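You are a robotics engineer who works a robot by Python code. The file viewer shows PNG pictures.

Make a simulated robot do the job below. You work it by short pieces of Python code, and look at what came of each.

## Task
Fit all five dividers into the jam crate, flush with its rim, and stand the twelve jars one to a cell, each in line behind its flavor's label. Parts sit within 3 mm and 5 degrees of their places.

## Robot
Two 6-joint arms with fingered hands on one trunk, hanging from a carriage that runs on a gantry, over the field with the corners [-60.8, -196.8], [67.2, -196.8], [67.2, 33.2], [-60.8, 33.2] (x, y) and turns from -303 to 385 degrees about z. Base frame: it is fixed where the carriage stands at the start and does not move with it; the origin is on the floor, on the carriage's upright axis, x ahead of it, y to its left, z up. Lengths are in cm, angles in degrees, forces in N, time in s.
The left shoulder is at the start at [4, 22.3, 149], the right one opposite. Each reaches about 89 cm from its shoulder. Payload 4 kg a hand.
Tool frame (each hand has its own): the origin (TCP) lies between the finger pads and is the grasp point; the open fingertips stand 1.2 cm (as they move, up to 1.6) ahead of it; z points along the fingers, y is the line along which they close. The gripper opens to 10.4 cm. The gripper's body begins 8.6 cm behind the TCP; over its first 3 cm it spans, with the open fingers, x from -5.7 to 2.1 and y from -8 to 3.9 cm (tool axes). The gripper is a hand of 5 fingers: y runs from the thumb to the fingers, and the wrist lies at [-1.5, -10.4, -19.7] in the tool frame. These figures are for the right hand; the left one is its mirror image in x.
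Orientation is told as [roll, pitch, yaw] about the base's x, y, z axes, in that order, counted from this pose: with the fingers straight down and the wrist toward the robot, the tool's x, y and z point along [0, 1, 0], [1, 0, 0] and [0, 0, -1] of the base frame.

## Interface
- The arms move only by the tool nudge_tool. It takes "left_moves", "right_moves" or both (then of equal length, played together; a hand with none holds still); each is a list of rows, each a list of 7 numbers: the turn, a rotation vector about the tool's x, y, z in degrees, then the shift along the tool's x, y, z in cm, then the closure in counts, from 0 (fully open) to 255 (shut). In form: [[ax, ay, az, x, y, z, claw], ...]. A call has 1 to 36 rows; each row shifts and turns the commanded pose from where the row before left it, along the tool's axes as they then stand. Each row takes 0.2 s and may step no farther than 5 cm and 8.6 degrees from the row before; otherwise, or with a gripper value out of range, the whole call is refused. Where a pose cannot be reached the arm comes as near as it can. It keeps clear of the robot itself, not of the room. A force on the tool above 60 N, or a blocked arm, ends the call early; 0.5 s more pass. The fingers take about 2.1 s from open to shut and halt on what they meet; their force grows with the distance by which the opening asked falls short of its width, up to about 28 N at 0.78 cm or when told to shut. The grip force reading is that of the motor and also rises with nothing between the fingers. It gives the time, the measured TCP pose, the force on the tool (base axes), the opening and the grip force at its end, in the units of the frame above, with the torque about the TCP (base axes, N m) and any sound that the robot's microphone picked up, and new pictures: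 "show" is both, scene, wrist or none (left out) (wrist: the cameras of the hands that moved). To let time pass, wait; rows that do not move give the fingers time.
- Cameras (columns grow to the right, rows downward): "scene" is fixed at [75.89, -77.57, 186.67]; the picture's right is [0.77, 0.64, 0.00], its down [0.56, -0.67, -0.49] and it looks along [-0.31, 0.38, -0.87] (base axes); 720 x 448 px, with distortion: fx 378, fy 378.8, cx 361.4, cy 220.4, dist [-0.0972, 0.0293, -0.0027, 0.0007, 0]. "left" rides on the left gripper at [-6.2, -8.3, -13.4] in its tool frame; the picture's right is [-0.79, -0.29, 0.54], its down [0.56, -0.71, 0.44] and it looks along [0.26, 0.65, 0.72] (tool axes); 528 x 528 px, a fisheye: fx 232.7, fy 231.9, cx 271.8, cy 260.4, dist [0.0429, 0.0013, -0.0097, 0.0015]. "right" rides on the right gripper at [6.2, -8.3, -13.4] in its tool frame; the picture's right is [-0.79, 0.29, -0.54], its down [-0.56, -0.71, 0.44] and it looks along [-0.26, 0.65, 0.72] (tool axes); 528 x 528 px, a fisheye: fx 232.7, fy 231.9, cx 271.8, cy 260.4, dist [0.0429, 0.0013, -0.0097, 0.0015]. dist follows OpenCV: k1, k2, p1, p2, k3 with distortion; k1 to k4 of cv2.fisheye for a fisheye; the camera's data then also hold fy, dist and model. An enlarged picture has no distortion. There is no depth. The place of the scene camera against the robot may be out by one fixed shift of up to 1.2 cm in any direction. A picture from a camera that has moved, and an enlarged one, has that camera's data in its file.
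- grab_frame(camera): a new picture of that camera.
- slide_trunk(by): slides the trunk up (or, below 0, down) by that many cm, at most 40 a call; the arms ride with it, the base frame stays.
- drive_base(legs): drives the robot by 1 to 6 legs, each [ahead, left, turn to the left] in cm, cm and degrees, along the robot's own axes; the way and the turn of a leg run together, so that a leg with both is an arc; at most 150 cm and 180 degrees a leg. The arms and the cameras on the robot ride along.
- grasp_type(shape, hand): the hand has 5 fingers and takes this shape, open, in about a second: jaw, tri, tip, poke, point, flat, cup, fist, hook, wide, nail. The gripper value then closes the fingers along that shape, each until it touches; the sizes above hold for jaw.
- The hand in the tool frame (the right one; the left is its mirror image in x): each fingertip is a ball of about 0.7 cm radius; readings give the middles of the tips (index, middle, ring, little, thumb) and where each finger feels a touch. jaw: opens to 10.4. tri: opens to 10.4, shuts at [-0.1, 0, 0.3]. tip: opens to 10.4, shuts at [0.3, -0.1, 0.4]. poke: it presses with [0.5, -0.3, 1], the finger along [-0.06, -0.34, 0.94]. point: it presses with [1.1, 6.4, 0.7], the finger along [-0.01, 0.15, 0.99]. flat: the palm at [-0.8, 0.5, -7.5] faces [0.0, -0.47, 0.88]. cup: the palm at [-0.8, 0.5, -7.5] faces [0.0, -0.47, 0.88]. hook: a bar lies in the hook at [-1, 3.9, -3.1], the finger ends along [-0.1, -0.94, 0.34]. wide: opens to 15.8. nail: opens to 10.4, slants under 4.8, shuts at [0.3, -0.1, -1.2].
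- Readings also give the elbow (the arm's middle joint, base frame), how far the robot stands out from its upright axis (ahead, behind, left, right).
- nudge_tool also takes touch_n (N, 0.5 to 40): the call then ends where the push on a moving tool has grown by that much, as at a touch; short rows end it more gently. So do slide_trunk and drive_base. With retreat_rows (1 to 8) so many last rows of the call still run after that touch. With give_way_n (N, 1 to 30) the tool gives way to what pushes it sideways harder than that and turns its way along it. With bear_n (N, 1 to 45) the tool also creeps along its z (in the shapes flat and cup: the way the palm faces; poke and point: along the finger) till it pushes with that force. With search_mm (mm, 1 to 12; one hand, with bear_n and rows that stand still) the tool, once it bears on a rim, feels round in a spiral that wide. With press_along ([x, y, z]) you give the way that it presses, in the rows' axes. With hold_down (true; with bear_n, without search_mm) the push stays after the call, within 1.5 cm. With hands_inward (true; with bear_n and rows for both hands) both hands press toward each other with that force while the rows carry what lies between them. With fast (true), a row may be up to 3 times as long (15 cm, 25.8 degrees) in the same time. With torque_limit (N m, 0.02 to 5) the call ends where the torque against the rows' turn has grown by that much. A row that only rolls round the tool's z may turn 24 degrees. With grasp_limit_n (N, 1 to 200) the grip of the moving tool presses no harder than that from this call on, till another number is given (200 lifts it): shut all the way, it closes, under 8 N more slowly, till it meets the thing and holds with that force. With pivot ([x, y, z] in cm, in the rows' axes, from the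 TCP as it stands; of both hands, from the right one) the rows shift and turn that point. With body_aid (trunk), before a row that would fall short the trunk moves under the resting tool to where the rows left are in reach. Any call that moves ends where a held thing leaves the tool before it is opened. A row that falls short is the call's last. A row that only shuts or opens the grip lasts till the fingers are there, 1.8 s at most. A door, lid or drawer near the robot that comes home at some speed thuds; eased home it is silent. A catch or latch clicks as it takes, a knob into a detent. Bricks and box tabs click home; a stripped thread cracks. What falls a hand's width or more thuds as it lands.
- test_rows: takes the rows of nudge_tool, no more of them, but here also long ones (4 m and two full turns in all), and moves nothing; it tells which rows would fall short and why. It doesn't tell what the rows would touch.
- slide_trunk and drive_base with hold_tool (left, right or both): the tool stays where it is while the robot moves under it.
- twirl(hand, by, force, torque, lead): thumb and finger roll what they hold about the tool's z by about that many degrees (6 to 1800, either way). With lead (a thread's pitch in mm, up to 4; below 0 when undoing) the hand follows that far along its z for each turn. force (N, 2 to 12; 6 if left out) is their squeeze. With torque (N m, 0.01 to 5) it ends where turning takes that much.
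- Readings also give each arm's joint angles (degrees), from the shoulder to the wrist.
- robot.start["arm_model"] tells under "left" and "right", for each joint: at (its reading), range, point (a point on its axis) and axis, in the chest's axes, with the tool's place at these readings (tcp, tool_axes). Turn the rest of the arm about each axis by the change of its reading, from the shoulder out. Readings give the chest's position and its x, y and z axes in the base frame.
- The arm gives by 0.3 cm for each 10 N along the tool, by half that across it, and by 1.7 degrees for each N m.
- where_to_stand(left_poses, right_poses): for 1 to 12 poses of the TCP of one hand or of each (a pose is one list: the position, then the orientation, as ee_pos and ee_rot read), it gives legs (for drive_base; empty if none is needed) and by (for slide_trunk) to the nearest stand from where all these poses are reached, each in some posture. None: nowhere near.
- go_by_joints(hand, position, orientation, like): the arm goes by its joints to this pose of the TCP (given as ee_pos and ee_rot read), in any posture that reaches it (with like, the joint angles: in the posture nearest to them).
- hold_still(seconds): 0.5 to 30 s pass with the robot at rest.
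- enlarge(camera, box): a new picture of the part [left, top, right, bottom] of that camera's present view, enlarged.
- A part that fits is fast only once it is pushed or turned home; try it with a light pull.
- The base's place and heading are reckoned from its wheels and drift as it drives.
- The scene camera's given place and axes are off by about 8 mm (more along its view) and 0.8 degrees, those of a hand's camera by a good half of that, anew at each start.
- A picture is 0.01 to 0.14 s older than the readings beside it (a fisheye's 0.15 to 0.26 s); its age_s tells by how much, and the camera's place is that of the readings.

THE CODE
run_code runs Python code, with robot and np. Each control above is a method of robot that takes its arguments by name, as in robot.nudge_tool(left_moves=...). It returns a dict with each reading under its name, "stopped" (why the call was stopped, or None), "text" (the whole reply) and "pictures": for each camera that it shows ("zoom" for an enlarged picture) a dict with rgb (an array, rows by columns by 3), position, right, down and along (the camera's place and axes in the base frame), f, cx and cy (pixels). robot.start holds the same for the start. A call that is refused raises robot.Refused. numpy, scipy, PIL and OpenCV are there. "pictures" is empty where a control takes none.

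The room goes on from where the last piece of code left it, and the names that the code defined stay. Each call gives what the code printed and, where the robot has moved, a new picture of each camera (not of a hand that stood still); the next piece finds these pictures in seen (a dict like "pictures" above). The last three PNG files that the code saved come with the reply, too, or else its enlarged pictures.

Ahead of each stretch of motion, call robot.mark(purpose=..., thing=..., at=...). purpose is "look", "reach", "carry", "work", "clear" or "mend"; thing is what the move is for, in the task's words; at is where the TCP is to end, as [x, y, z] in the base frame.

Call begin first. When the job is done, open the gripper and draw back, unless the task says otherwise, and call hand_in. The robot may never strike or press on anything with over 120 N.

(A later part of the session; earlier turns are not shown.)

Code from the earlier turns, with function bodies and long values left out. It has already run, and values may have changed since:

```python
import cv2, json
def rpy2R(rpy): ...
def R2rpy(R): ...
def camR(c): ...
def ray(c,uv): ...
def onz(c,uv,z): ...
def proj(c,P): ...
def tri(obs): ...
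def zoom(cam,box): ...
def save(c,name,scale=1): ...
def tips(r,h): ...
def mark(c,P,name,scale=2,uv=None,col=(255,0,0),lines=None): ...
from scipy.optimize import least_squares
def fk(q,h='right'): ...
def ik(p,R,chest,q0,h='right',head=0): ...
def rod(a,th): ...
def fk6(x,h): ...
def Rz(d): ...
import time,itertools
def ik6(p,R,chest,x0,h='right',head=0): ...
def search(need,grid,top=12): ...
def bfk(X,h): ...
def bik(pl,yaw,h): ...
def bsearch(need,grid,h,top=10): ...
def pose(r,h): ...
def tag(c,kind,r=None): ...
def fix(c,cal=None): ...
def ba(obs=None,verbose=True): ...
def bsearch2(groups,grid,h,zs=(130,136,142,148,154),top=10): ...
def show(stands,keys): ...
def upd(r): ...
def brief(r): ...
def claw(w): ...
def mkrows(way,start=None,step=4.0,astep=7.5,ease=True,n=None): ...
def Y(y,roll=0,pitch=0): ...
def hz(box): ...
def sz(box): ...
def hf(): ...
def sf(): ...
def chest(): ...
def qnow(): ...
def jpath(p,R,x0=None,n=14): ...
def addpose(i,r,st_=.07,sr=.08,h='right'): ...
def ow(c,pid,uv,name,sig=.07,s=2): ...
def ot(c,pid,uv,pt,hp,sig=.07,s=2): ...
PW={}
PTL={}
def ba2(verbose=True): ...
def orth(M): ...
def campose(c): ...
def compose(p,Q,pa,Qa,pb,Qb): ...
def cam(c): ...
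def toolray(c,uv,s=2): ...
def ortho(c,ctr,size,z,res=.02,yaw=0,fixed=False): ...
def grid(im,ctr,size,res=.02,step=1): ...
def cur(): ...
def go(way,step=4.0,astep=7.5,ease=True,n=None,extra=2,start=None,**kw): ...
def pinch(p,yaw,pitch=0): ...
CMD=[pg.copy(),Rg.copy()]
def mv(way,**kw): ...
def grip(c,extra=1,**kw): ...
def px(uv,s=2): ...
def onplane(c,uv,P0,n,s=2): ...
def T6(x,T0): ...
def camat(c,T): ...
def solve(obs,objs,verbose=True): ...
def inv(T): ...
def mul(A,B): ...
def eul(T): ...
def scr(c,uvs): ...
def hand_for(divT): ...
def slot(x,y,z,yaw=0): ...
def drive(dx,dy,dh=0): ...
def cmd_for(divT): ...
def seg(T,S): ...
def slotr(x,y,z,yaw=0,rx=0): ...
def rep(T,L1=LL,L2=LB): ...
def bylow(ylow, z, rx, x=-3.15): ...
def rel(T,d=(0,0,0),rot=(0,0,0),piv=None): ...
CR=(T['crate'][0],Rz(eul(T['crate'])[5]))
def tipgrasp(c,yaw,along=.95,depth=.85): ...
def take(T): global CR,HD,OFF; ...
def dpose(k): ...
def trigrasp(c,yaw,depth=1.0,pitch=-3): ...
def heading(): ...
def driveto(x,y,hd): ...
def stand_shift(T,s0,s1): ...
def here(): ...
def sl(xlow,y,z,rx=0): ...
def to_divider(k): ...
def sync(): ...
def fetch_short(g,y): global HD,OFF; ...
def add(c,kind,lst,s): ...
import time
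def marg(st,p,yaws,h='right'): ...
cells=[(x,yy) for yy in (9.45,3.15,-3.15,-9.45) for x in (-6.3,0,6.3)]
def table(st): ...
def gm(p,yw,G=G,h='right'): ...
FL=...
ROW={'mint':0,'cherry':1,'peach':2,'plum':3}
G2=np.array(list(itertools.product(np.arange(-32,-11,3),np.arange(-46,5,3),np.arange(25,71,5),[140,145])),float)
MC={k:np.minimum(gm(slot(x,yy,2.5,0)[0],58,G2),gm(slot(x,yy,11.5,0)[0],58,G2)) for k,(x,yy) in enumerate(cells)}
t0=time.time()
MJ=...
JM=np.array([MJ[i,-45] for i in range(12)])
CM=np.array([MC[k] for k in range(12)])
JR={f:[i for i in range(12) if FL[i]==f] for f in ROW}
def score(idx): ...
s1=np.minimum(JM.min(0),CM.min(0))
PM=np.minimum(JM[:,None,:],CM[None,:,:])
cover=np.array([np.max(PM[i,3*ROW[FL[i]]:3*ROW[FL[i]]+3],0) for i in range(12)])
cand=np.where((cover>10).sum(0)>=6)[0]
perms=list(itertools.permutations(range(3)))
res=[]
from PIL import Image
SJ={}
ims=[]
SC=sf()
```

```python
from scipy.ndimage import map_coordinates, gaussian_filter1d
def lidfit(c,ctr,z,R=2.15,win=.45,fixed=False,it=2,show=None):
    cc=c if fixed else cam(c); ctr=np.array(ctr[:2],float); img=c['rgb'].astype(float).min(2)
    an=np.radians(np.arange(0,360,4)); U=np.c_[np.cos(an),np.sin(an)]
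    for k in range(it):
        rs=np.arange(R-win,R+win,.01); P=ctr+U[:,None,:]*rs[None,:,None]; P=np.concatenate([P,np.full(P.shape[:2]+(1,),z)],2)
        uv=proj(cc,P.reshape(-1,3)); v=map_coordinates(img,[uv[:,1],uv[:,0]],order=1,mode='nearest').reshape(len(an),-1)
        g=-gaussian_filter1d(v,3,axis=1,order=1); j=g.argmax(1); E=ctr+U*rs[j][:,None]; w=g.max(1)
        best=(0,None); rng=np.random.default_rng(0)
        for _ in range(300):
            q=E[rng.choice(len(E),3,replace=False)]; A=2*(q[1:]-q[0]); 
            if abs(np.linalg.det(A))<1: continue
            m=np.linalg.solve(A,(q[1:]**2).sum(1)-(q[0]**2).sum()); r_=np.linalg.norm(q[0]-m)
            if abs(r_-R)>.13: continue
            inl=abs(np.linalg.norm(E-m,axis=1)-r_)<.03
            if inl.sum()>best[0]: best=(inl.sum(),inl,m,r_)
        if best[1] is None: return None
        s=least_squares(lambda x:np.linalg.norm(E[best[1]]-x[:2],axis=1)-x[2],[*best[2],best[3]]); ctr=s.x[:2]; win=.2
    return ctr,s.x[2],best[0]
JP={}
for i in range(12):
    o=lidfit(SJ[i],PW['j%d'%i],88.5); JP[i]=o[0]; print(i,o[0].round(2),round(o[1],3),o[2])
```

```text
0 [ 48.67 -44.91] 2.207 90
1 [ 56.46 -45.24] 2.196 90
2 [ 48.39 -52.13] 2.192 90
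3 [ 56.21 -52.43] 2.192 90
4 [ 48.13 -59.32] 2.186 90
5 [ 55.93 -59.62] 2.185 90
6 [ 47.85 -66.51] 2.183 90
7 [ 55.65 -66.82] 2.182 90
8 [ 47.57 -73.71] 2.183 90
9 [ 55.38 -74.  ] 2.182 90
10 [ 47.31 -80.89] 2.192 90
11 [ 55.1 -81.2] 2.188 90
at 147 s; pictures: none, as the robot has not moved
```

```python
fl=list(ROW); best={}
for col in range(3):
    for js in itertools.product(*[JR[f] for f in fl]):
        m=np.min([PM[i,3*ROW[FL[i]]+col] for i in js],0); best[col,js]=(m.max(),m.argmax())
res=[]
for ps in itertools.product(perms,repeat=4):
    v=[]
    for col in (2,1,0):
        js=tuple(JR[f][p[col]] for f,p in zip(fl,ps)); v.append((round(best[col,js][0]),js,G2[best[col,js][1]].astype(int).tolist()))
    res.append((min(a[0] for a in v)+.01*sum(a[0] for a in v),v))
res.sort(key=lambda a:-a[0])
for a in res[:10]: print(a)
print([a for a in res if a[1][0][1]==(2,1,0,3)][:4])
for uv in ((153,176),(258,97),(345,100),(290,115),(395,85),(78,245),(143,188)): print(uv,onz(cam(SC),np.array([uv],float),0))
for st in ((-8,0,30,149),(-8,0,30,143),(-8,0,30,139)):
    print(st,[round(marg(st,[*JP[i],z],[-45])[1][0]) for i in (0,1,2,3,4) for z in (88.3,97)],[round(marg(st,slot(6.3,yy,z,0)[0],[58])[1][0]) for yy in (9.45,3.15,-3.15,-9.45) for z in (2.5,11.5)], marg(st,slot(16,-3,7,0)[0],[-45,-30])[1].round())
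```

```text
(13.54, [(28, (5, 1, 0, 3), [-17, -19, 45, 145]), (13, (8, 6, 10, 4), [-23, -25, 35, 140]), (13, (2, 11, 7, 9), [-20, -37, 50, 145])])
(13.53, [(27, (2, 1, 0, 4), [-14, 2, 25, 140]), (13, (8, 6, 10, 3), [-23, -25, 35, 140]), (13, (5, 11, 7, 9), [-20, -37, 50, 145])])
(13.51, [(25, (2, 1, 0, 3), [-20, -13, 35, 140]), (13, (8, 6, 10, 4), [-23, -25, 35, 140]), (13, (5, 11, 7, 9), [-20, -37, 50, 145])])
(13.49, [(23, (5, 1, 7, 3), [-17, -22, 45, 145]), (13, (8, 6, 10, 4), [-23, -25, 35, 140]), (13, (2, 11, 0, 9), [-20, -37, 50, 145])])
(13.48, [(22, (2, 6, 0, 4), [-20, -10, 30, 140]), (13, (8, 1, 10, 3), [-23, -25, 35, 140]), (13, (5, 11, 7, 9), [-20, -37, 50, 145])])
(13.48, [(22, (2, 6, 0, 3), [-17, -13, 35, 145]), (13, (8, 1, 10, 4), [-23, -25, 35, 140]), (13, (5, 11, 7, 9), [-20, -37, 50, 145])])
(13.48, [(22, (2, 1, 7, 3), [-20, -22, 40, 140]), (13, (8, 6, 10, 4), [-23, -25, 35, 140]), (13, (5, 11, 0, 9), [-20, -37, 50, 145])])
(13.45, [(19, (5, 1, 0, 4), [-20, -19, 35, 140]), (13, (8, 6, 10, 3), [-23, -25, 35, 140]), (13, (2, 11, 7, 9), [-20, -37, 50, 145])])
(13.43, [(17, (8, 6, 0, 4), [-17, -16, 35, 145]), (13, (5, 1, 10, 3), [-23, -25, 35, 140]), (13, (2, 11, 7, 9), [-20, -37, 50, 145])])
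(13.43, [(17, (8, 6, 0, 3), [-17, -16, 35, 145]), (13, (5, 1, 10, 4), [-23, -25, 35, 140]), (13, (2, 11, 7, 9), [-20, -37, 50, 145])])
[(13.51, [(25, (2, 1, 0, 3), [-20, -13, 35, 140]), (13, (8, 6, 10, 4), [-23, -25, 35, 140]), (13, (5, 11, 7, 9), [-20, -37, 50, 145])]), (9.47, [(25, (2, 1, 0, 3), [-20, -13, 35, 140]), (9, (5, 11, 7, 9), [-20, -31, 40, 140]), (13, (8, 6, 10, 4), [-26, -31, 40, 140])]), (7.45, [(25, (2, 1, 0, 3), [-20, -13, 35, 140]), (7, (8, 6, 10, 9), [-17, -28, 35, 145]), (13, (5, 11, 7, 4), [-20, -37, 50, 145])]), (3.37, [(25, (2, 1, 0, 3), [-20, -13, 35, 140]), (9, (5, 11, 7, 4), [-20, -31, 40, 140]), (3, (8, 6, 10, 9), [-23, -34, 35, 140])])]
(153, 176) [[-113.22  -58.77    0.  ]]
(258, 97) [[-110.26   29.75    0.  ]]
(345, 100) [[-59.71  65.08   0.  ]]
(290, 115) [[-79.92  31.42   0.  ]]
(395, 85) [[-41.6   98.52   0.  ]]
(78, 245) [[-108.81 -117.02    0.  ]]
(143, 188) [[-110.73  -68.28    0.  ]]
(-8, 0, 30, 149) [36, 30, 30, 46, 26, 21, 15, 36, 15, 19] [26, 26, 34, 37, 43, 45, 41, 48] [25. 26.]
(-8, 0, 30, 143) [36, -15, 42, 42, 31, -18, 33, 33, 20, -24] [26, 27, 36, 36, 46, 36, 46, 38] [25. 27.]
(-8, 0, 30, 139) [26, -21, 47, -12, 14, -25, 37, -15, 14, -24] [27, 27, 38, 31, 43, 31, 46, 33] [25. 27.]
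at 147 s; pictures: none, as the robot has not moved
```

```python
print(R2rpy(Y(-45)))
up=(CMD[0]+[0,0,4.2],CMD[1])
pl=slot(16.5,-3,7,0)[0]
robot.mark(purpose='clear',thing='short divider',at=[float(v) for v in up[0]])
grip(claw(1.5),extra=0)
way=[(up[0],up[1],claw(1.5)),(pl,Y(-45),claw(6.8))]
rows=mkrows(way,start=tuple(CMD),step=3.5,astep=8.2); print(len(rows)); print(robot.test_rows(right_moves=rows)['text'])
mv(way[:1],step=2.5,ease=False,extra=0)
robot.mark(purpose='look',thing='flavor labels on the crate',at=[float(v) for v in pl])
r=mv(way[1:],step=3.5,astep=8.2,extra=2)
L1=hf(); save(L1,'a.png',2)
```

```text
[  0.   0. -45.]
t 148.2 stop: None | pos [44.87, -12.4, 85.52] rot [0.2, -3.4, 105.8] F [-1.4, -0.2, -0.2] T [0.02, 0.0, -0.03] w 1.61 gf 0.1 q [8.6, 25.8, 0.0, 64.7, 67.9, -77.4, -96.8] chest [-7.8, -0.07, 149.01] {}
21
every row is in reach
right fingertips at the last pose, as now bent (base frame): [[62.0, -6.1, 92.9], [60.7, -7.2, 93.0], [58.1, -6.9, 98.9], [56.8, -7.8, 99.6], [59.4, -4.5, 93.0]]
t 149.1 stop: None | pos [44.8, -12.37, 89.8] rot [0.0, -3.1, 105.8] F [-0.1, -0.2, -0.3] T [0.01, -0.02, -0.04] w 1.61 gf 0.1 q [4.0, 29.2, 0.0, 77.5, 69.8, -79.6, -88.3] chest [-7.79, -0.06, 149.01] {}
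t 153.8 stop: None | pos [60.47, -5.47, 93.35] rot [-0.1, 0.1, -44.8] F [0.0, 0.2, -1.2] T [-0.01, 0.0, -0.01] w 6.63 gf 0.0 q [26.9, 1.9, 0.0, 49.2, -36.4, -69.1, 85.3] chest [-7.79, -0.06, 149.01] {}
at 154 s; pictures: scene, right, a.png
```

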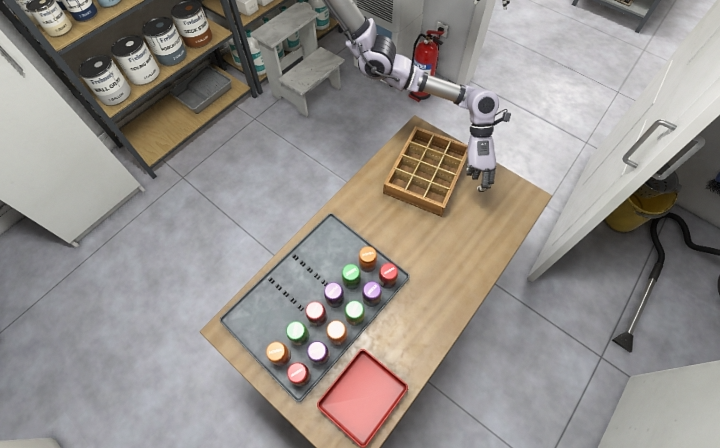

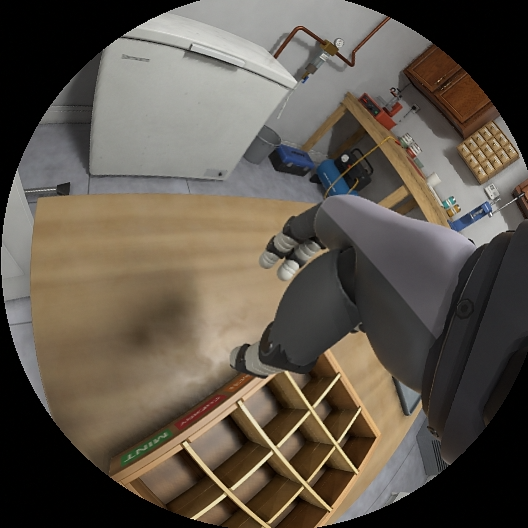

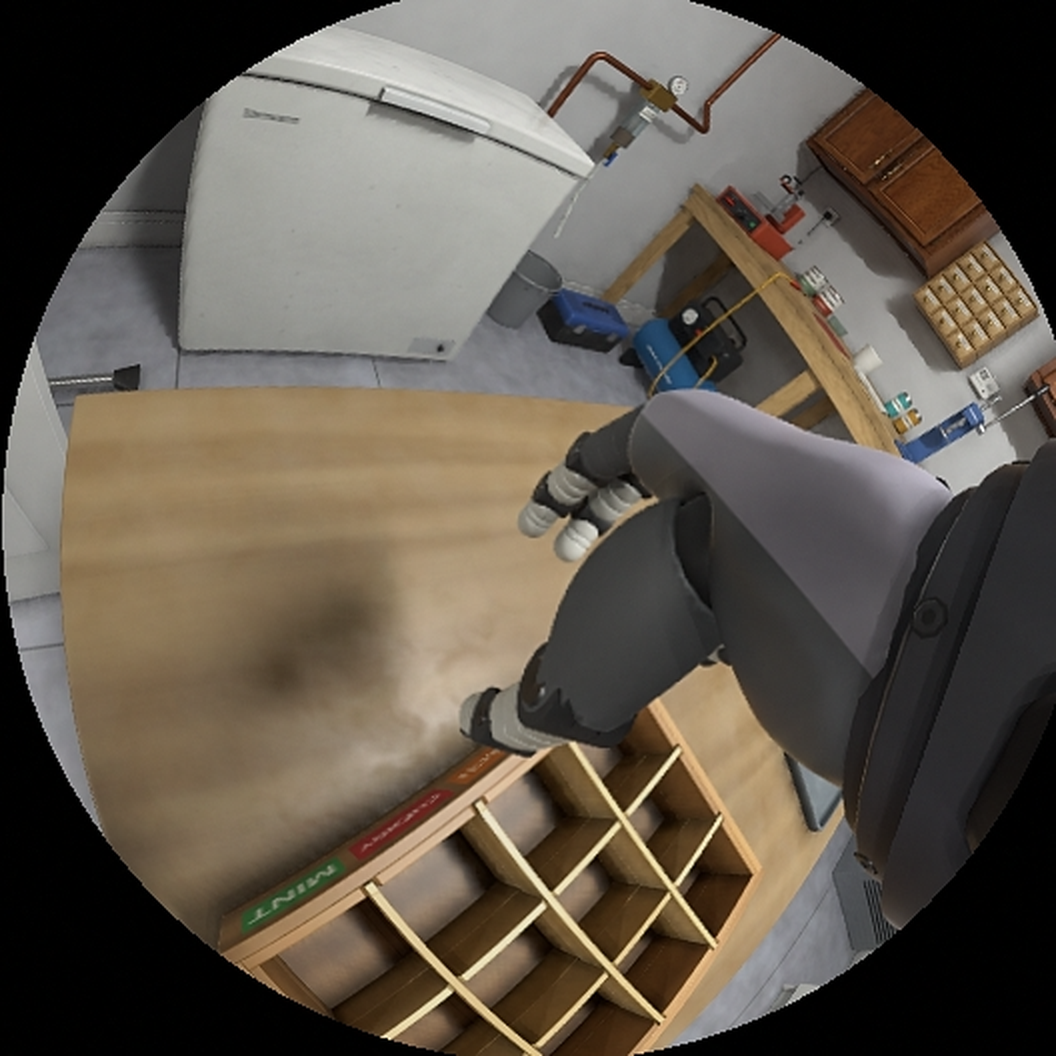

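```python
L2=hz([110,350,270,480]); save(L2,'a.png',2)
H12=sz([372,118,482,222]); save(H12,'h.png',2)
o=ortho(H12,CR[0][:2],(24,30),CR[0][2],res=.025,yaw=eul(CR)[5]).copy()
def q(x,y): return (int(round(480+x/.025)),int(round(600-y/.025)))
for x in (-9.25,-3.35,-2.95,2.95,3.35,9.25): cv2.line(o,q(x,-12.4),q(x,12.4),(0,255,255),1)
for yy in (-12.4,-6.5,-6.1,-.2,.2,6.1,6.5,12.4): cv2.line(o,q(-9.25,yy),q(9.25,yy),(0,255,255),1)
Image.fromarray(o).save('c.png')
```

```text
at 154 s; pictures: a.png, h.png, c.png
```

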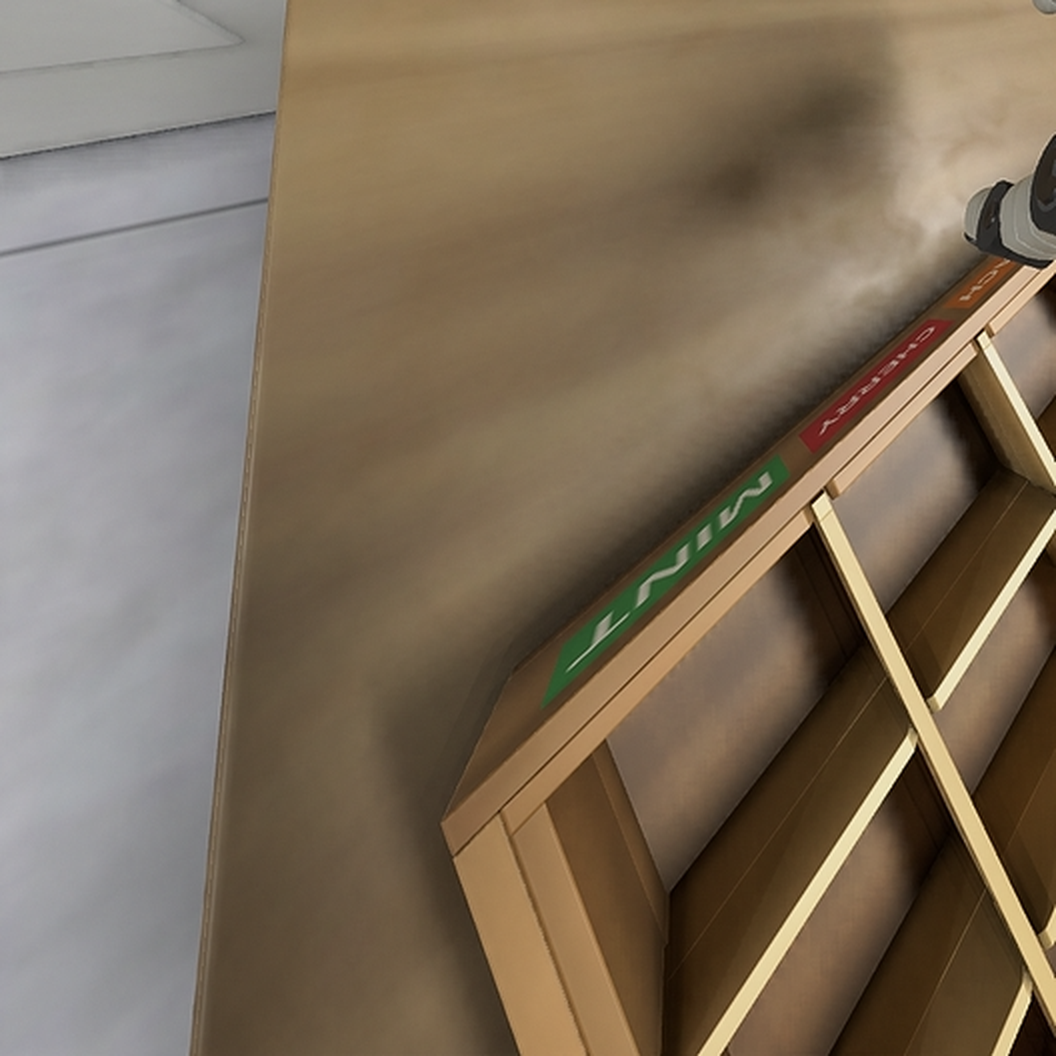

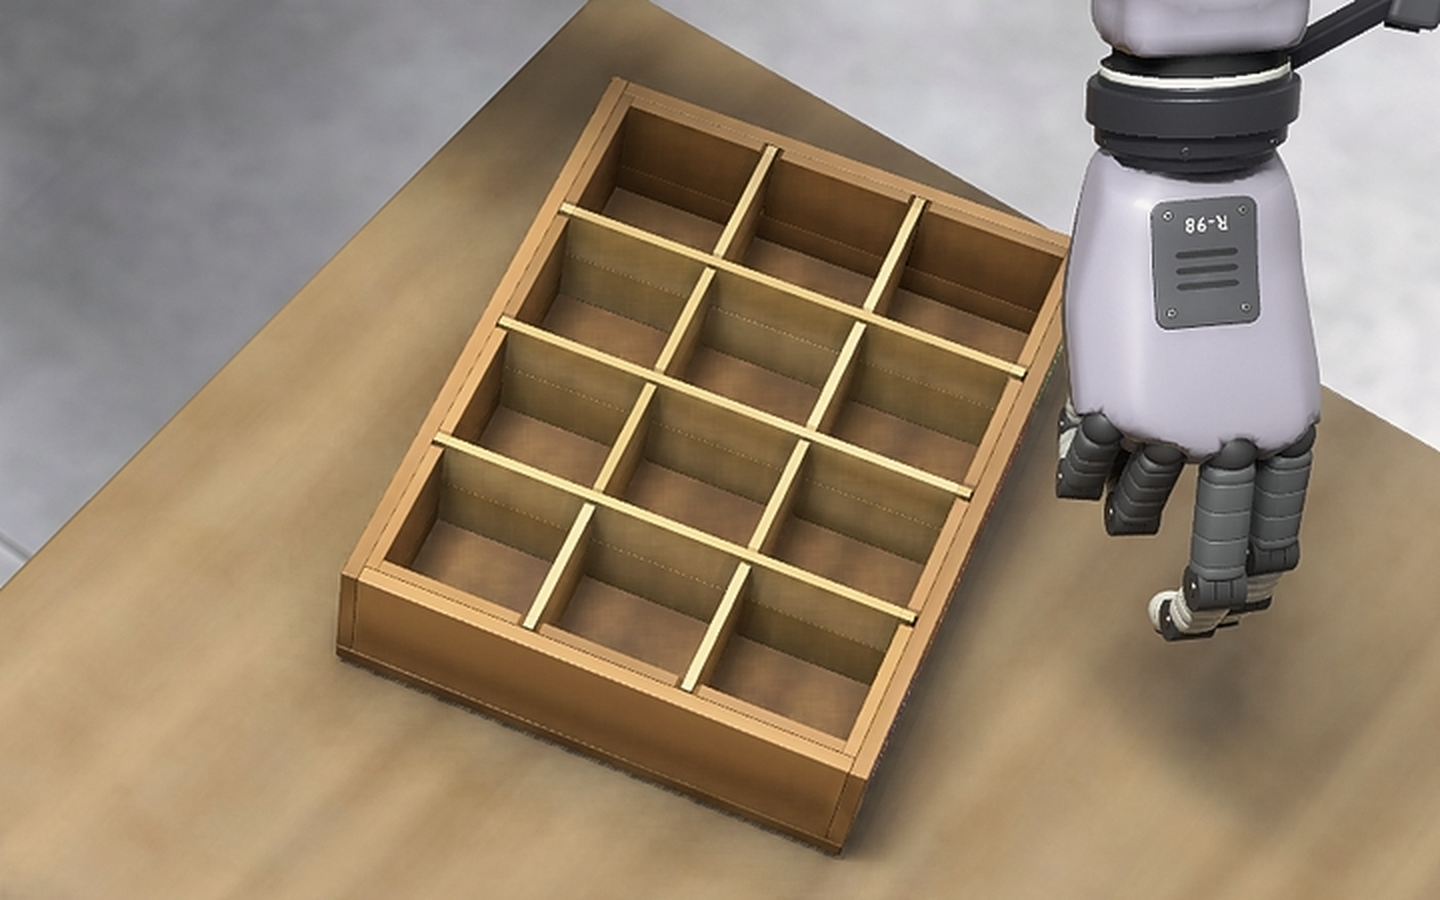

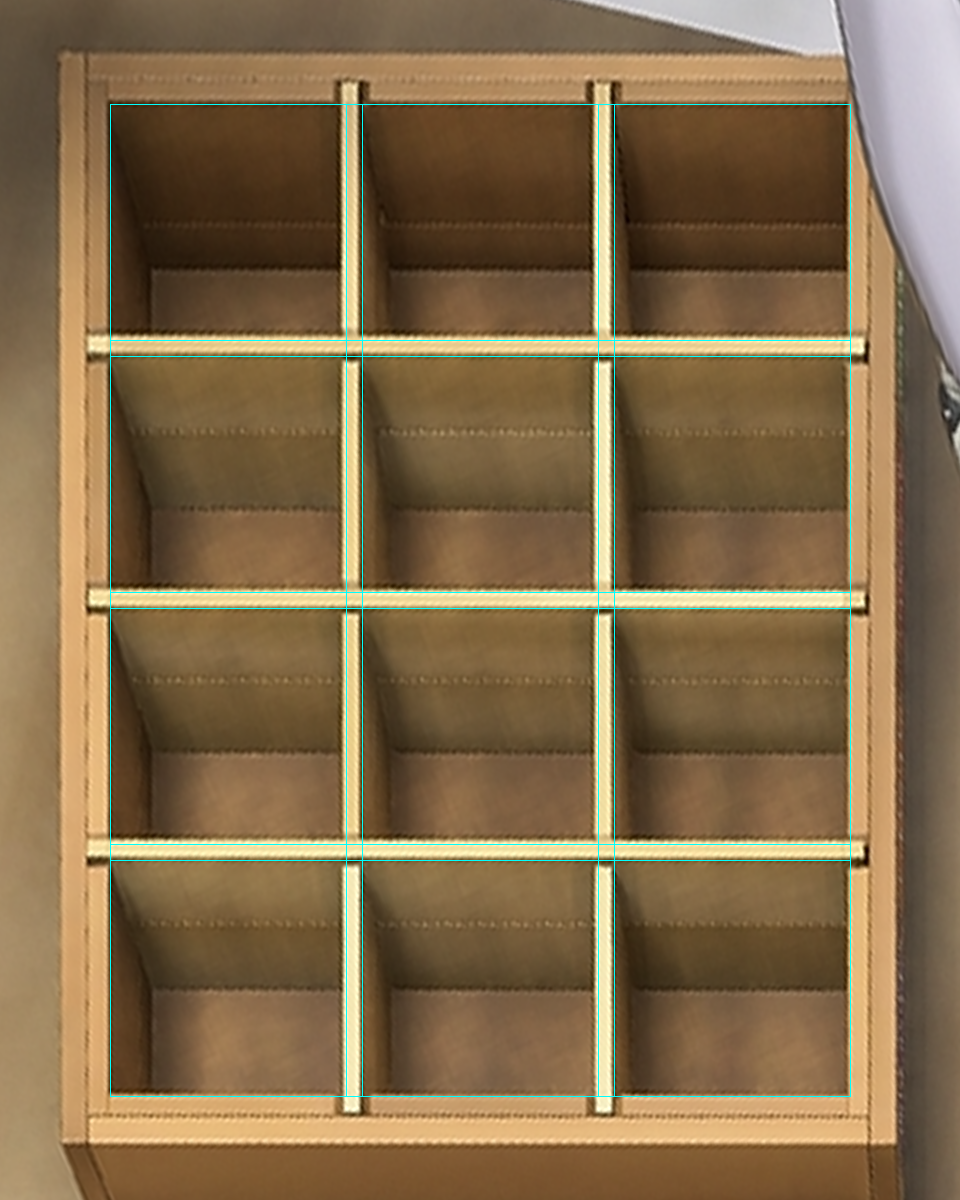

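```python
LZ=88.5
def P3(xy,z): return np.array([xy[0],xy[1],z],float)
i=1
robot.mark(purpose='reach',thing='cherry jar',at=[float(v) for v in P3(JP[i],LZ-.25)])
way=[(P3(JP[i]+[.3,2.5],92.3),Y(-45),claw(6.8)),(P3(JP[i],90.2),Y(-45),claw(6.8))]
print(robot.test_rows(right_moves=mkrows(way,start=tuple(CMD)))['text'])
r=mv(way,step=4.5,extra=3); print(r['right_fingertips'])
J1=hf(); J1z=hz([190,255,320,385]); save(J1z,'a.png',2)
u,v=proj(cam(SC),P3(JP[i],92)[None])[0]; S1=sz([int(u-50),int(v-40),int(u+50),int(v+25)]); save(S1,'h.png',2)
```

```text
every row is in reach
right fingertips at the last pose, as now bent (base frame): [[60.0, -47.6, 90.0], [58.6, -49.0, 90.0], [54.1, -46.7, 96.0], [52.8, -47.7, 96.6], [53.5, -42.4, 90.1]]
t 156.6 stop: None | pos [56.43, -45.26, 90.39] rot [-0.1, 0.1, -44.7] F [-0.2, 0.1, 0.3] T [0.01, 0.03, -0.03] w 6.64 gf 0.1 q [-4.0, 40.1, 0.0, 58.5, 5.0, -46.2, 77.4] chest [-7.8, -0.07, 149.01] {}
[[0.82, 4.06, 0.41], [-0.94, 4.13, 0.38], [-2.48, -0.75, -5.6], [-4.2, -0.88, -6.2], [0.03, -4.1, 0.34]]
at 157 s; pictures: scene, right, a.png, h.png
```

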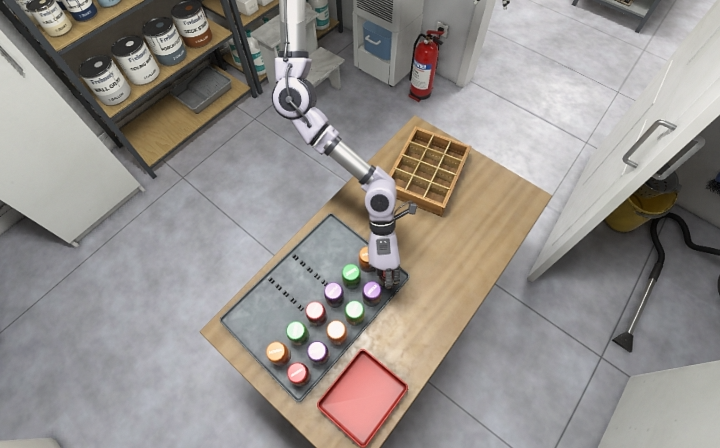

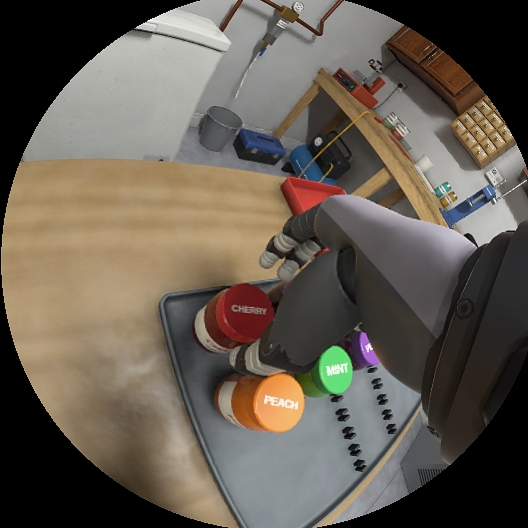

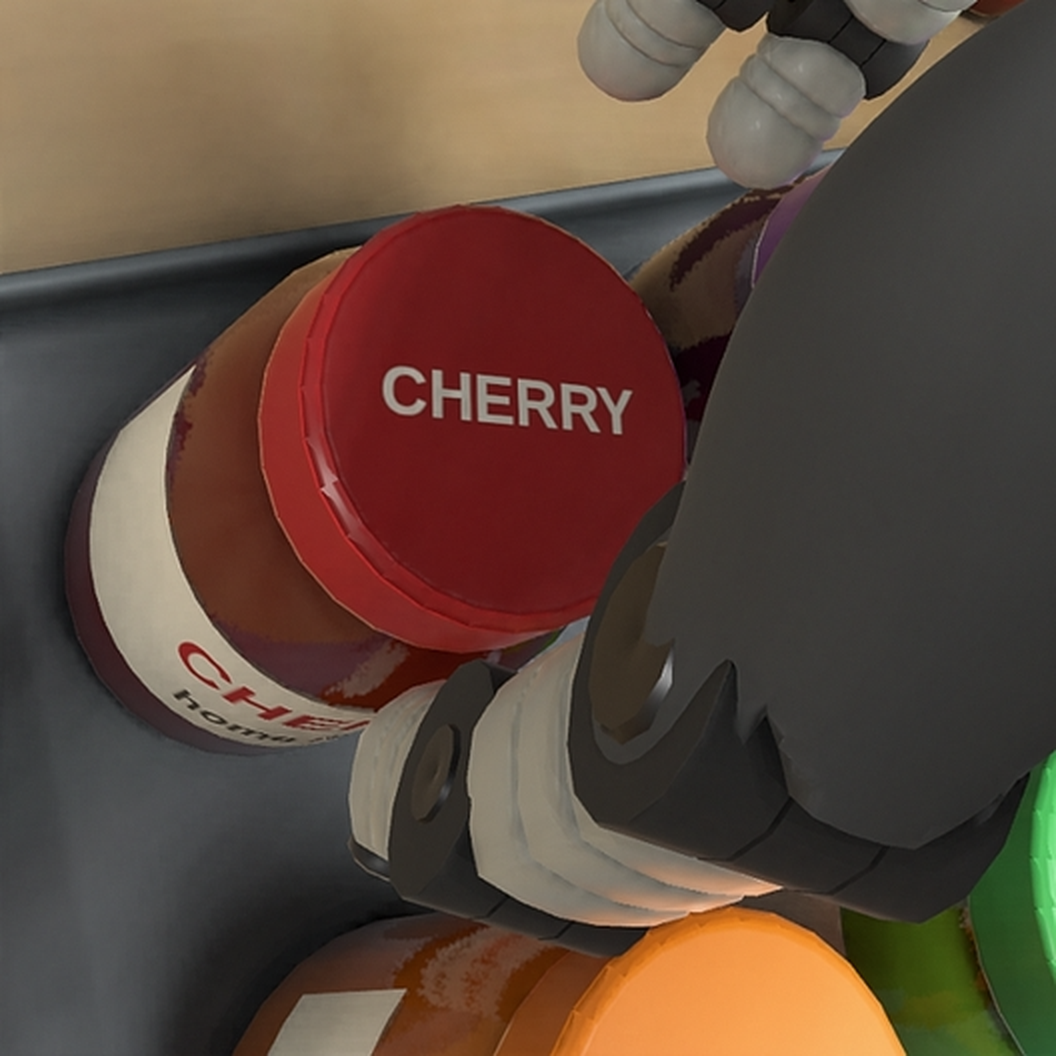

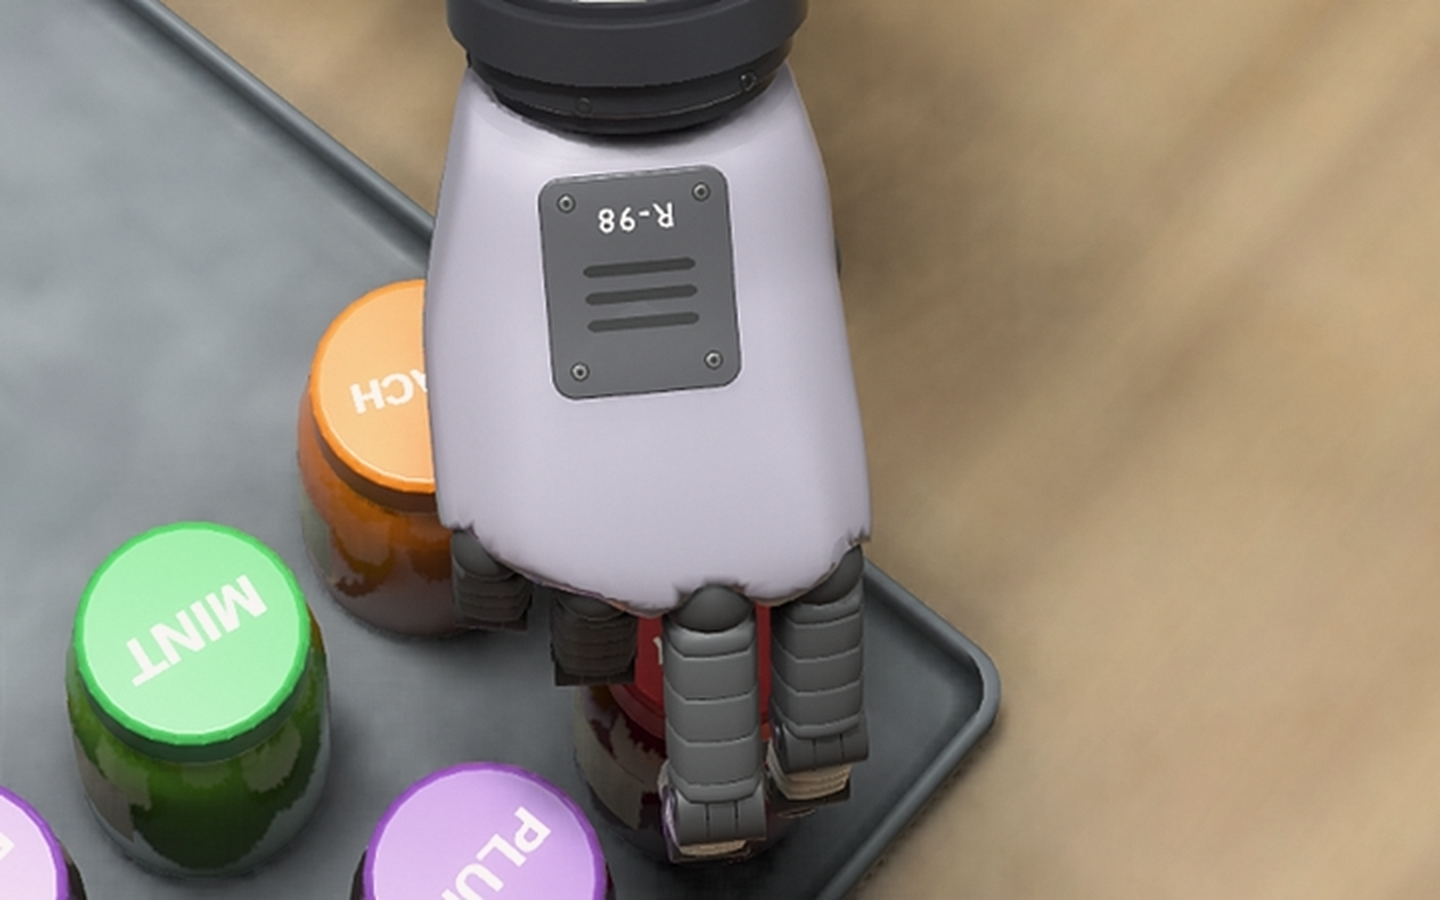

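```python
def circ(p,r,R=np.eye(3),n=90):
    a=np.linspace(0,2*np.pi,n,endpoint=False); return np.asarray(p)+np.c_[r*np.cos(a),r*np.sin(a),0*a]@R.T
def over(cc,curves,name,s=2,col=(0,255,255)):
    im=cv2.resize(cc['rgb'],None,fx=s,fy=s,interpolation=cv2.INTER_CUBIC)
    for P in curves:
        uv=(proj(cc,np.asarray(P,float))+.5)*s-.5
        for u,v in uv:
            if 0<=u<im.shape[1] and 0<=v<im.shape[0]: cv2.circle(im,(int(round(u)),int(round(v))),1,col,-1)
    if name: Image.fromarray(im).save(name)
    return im
J1y=hz([205,325,375,450])
for c,nm in ((J1z,'a.png'),(J1y,'c.png')):
    cc=camat(c,tuple(CMD))
    over(cc,[circ(P3(JP[k],LZ+dz),r) for k in (0,1,2) for dz,r in ((0,2.19),(-1.2,2.39),(-7.6,2.7))],nm)
```

```text
at 157 s; pictures: a.png, c.png
```

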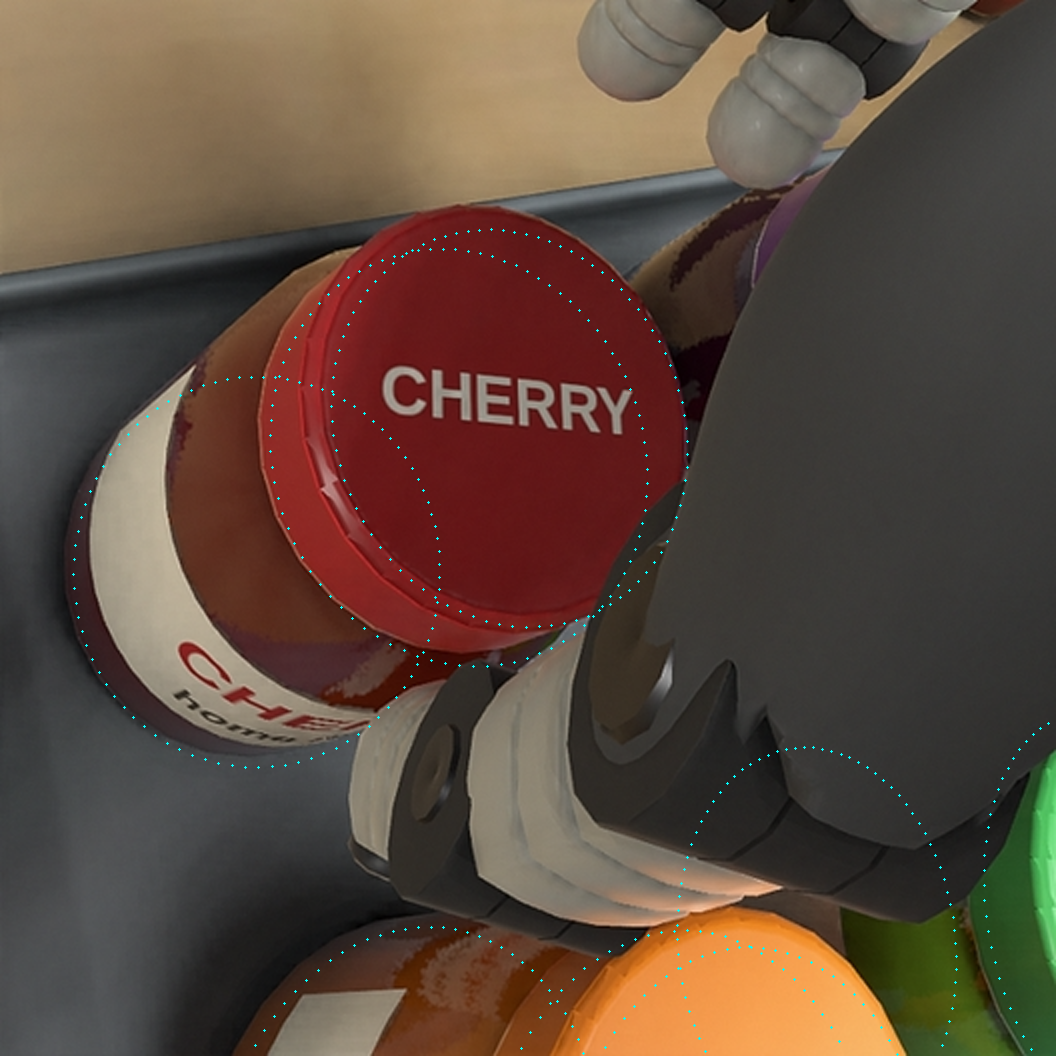

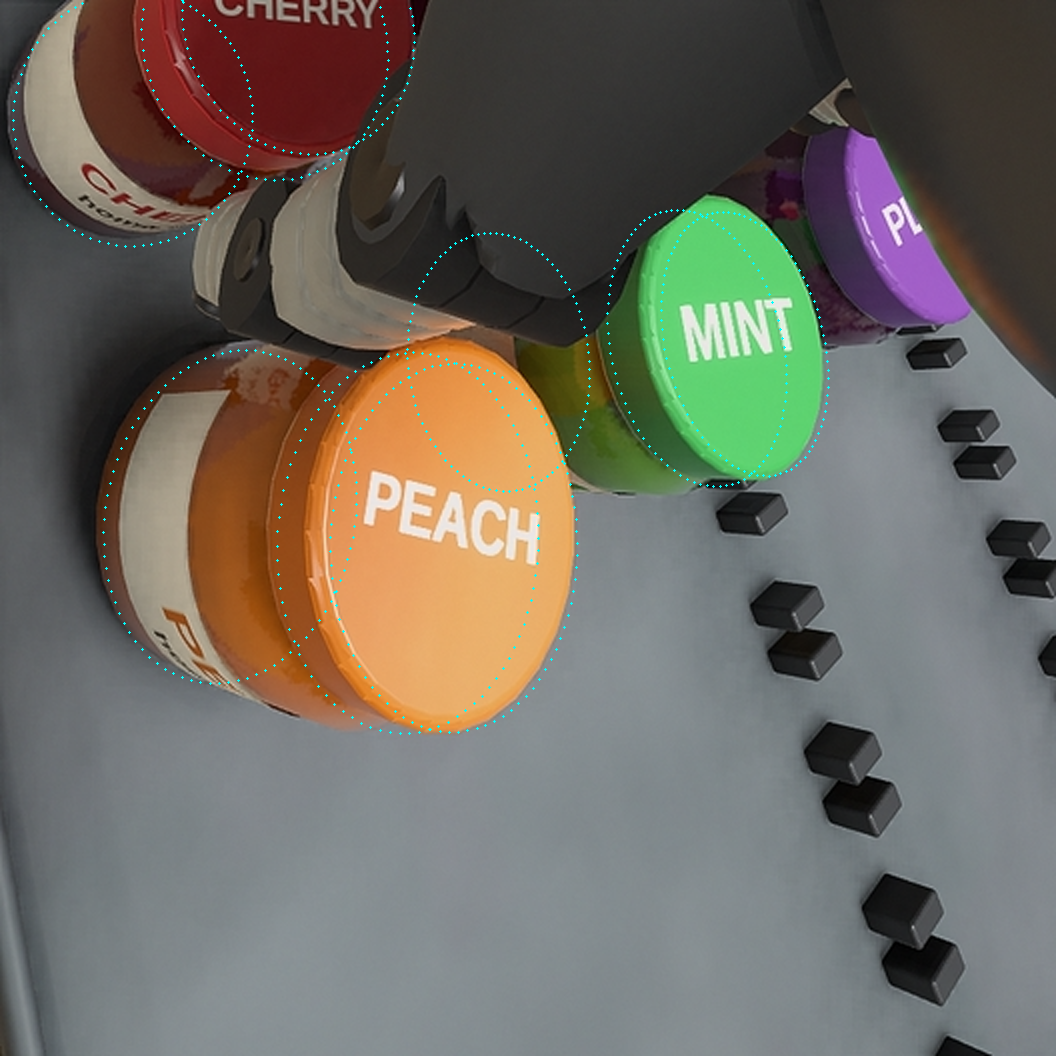

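```python
def gradimg(c,sig=1.2):
    im=cv2.GaussianBlur(np.sqrt(c['rgb'].astype(np.float32)+8),(0,0),sig); return cv2.Sobel(im,cv2.CV_32F,1,0,ksize=3)/8,cv2.Sobel(im,cv2.CV_32F,0,1,ksize=3)/8
def snap(c,uv2,d,w=3):
    """move a pick (2x px) along d to the strongest colour edge"""
    gx,gy=gradimg(c,.8); p=px(uv2); d=np.array(d,float)/np.linalg.norm(d); t=np.arange(-w,w,.1); Q=p+t[:,None]*d
    g=sum((map_coordinates(gx[...,k],[Q[:,1],Q[:,0]],order=1)*d[0]+map_coordinates(gy[...,k],[Q[:,1],Q[:,0]],order=1)*d[1])**2 for k in range(3)); return Q[g.argmax()]
picks=[]
def ap(c,j,kind,ctr,l):
    for uv in l: picks.append((c,j,kind,snap(c,uv,np.array(uv)-ctr,2.5)))
ap(J1z,1,'low',(450,440),[(259,440),(283,535),(312,580),(350,617),(400,641),(450,652),(272,360),(300,300)])
ap(J1z,1,'up',(490,415),[(303,400),(362,560),(410,602),(470,623),(370,243),(420,214),(470,204),(530,215),(585,245),(635,293),(670,350),(686,420)])
ap(J1z,1,'flat',(490,415),[(324,420),(330,360),(385,562),(440,598),(510,612)])
ap(J1y,0,'low',(400,535),[(268,520),(275,590),(298,655),(280,445),(305,390)])
ap(J1y,0,'up',(440,535),[(303,520),(310,610),(440,337),(500,358),(545,410),(575,520),(560,625),(515,700),(450,731),(345,695)])
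ap(J1y,0,'flat',(445,535),[(325,520),(340,635),(385,700),(335,440)])
ap(J1y,2,'low',(690,345),[(606,340),(620,400),(660,455)])
ap(J1y,2,'up',(730,340),[(637,300),(650,385),(690,450),(755,479),(810,430),(823,370),(800,275),(750,210),(700,195)])
def ff(x,raw=False):
    T=T6(x[:6],tuple(CMD)); r=[]
    for c,j,kind,uv in picks:
        cc=camat(c,T); z={'low':-x[6],'up':-x[7],'flat':0}[kind]+LZ; R_={'low':x[8],'up':x[8],'flat':2.19}[kind]
        d=ray(cc,uv)[0]; p=cc['position']+d*(z-cc['position'][2])/d[2]; r.append(np.linalg.norm(p[:2]-JP[j])-R_)
    if raw: return np.array(r),T
    return np.r_[np.array(r)/.025,x[:6]/[.4,.4,.4,.3,.3,.4]]
s=least_squares(ff,[0,0,0,0,0,0,1.2,.2,2.39],loss='soft_l1'); r_,T=ff(s.x,True); print(s.x.round(3)); print(r_.round(2))
print('jar in tool',T[1].T@(P3(JP[1],LZ)-T[0]))
# the plate's screws in the scene picture
scr=[(567,204),(701,191),(580,372),(713,359)]
print({k:v for k,v in PTL.items() if 'scr' in k}); print(proj(cam(S1),np.array([T[0]+T[1]@PTL['scr%d'%k] for k in range(4)]))*2)
```

```text
[-0.19  0.01  0.15 -0.06 -0.13  0.14  1.23  0.08  2.4 ]
[ 0.01  0.01  0.01  0.01  0.   -0.02  0.01  0.01 -0.02 -0.03 -0.03 -0.01 -0.01  0.02  0.02 -0.03 -0.03  0.01  0.    0.01  0.01 -0.03  0.14  0.03  0.03  0.01 -0.    0.01  0.03  0.02 -0.   -0.01  0.03
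  0.01 -0.    0.02 -0.01 -0.   -0.01  0.16 -0.02 -0.03  0.   -0.01 -0.05 -0.03  0.    0.02  0.    0.01 -0.02 -0.    0.    0.   -0.03 -0.08]
jar in tool [0.12 0.14 1.85]
{'scr0': array([ -0.56,  -2.3 , -13.41]), 'scr1': array([ -0.58,   0.16, -11.56]), 'scr2': array([ -2.99,   0.11, -11.54]), 'scr3': array([ -2.97,  -2.37, -13.36])}
[[700.14 181.46]
 [712.61 349.39]
 [579.16 360.66]
 [565.65 192.64]]
at 157 s; pictures: none, as the robot has not moved
```

```python
JT=np.array([-.05,.07,-.25])
d=T[1].T@(P3(JP[1],LZ)-T[0])-JT
tgt=CMD[0]+T[1]@d; print(tgt, tgt-P3(JP[1],LZ)); GOFF=tgt-P3(JP[1],LZ)
r=mv([(tgt,Y(-45),claw(6.2))],n=2,ease=False,extra=1)
G0=hz([190,255,320,385])
r=grip(255,extra=2,grasp_limit_n=16); print(r['right_fingertips'],r['right_mean force'])
G1=hz([190,255,320,385]); save(G0,'a.png',2); save(G1,'c.png',2)
```

```text
[ 56.64 -45.17  88.1 ] [ 0.18  0.07 -0.4 ]
t 157.6 stop: None | pos [56.73, -45.2, 88.17] rot [-0.1, 0.1, -44.7] F [1.1, 0.5, 0.9] T [0.01, 0.03, 0.0] w 6.04 gf 0.1 q [0.9, 37.2, 0.0, 49.7, 2.1, -41.4, 75.8] chest [-7.8, -0.06, 149.01] {}
t 159.3 stop: None | pos [56.72, -45.19, 88.18] rot [-0.1, 0.1, -44.7] F [0.5, 0.7, -0.1] T [0.01, -0.02, 0.02] w 3.92 gf 15.7 q [0.9, 37.2, 0.0, 49.8, 2.0, -41.4, 75.8] chest [-7.8, -0.07, 149.01] {'right_touch': [[0.68, 2.2, 0.45], [-0.95, 2.18, 0.42], None, None, [0.0, -2.33, 0.3]]}
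[[0.76, 2.54, 0.42], [-0.96, 2.62, 0.4], [-2.58, -0.69, -6.07], [-4.19, -1.0, -6.57], [0.03, -2.87, 0.32]] [-0.18, 0.01, -0.08]
at 159 s; pictures: scene, right, a.png, c.png
```

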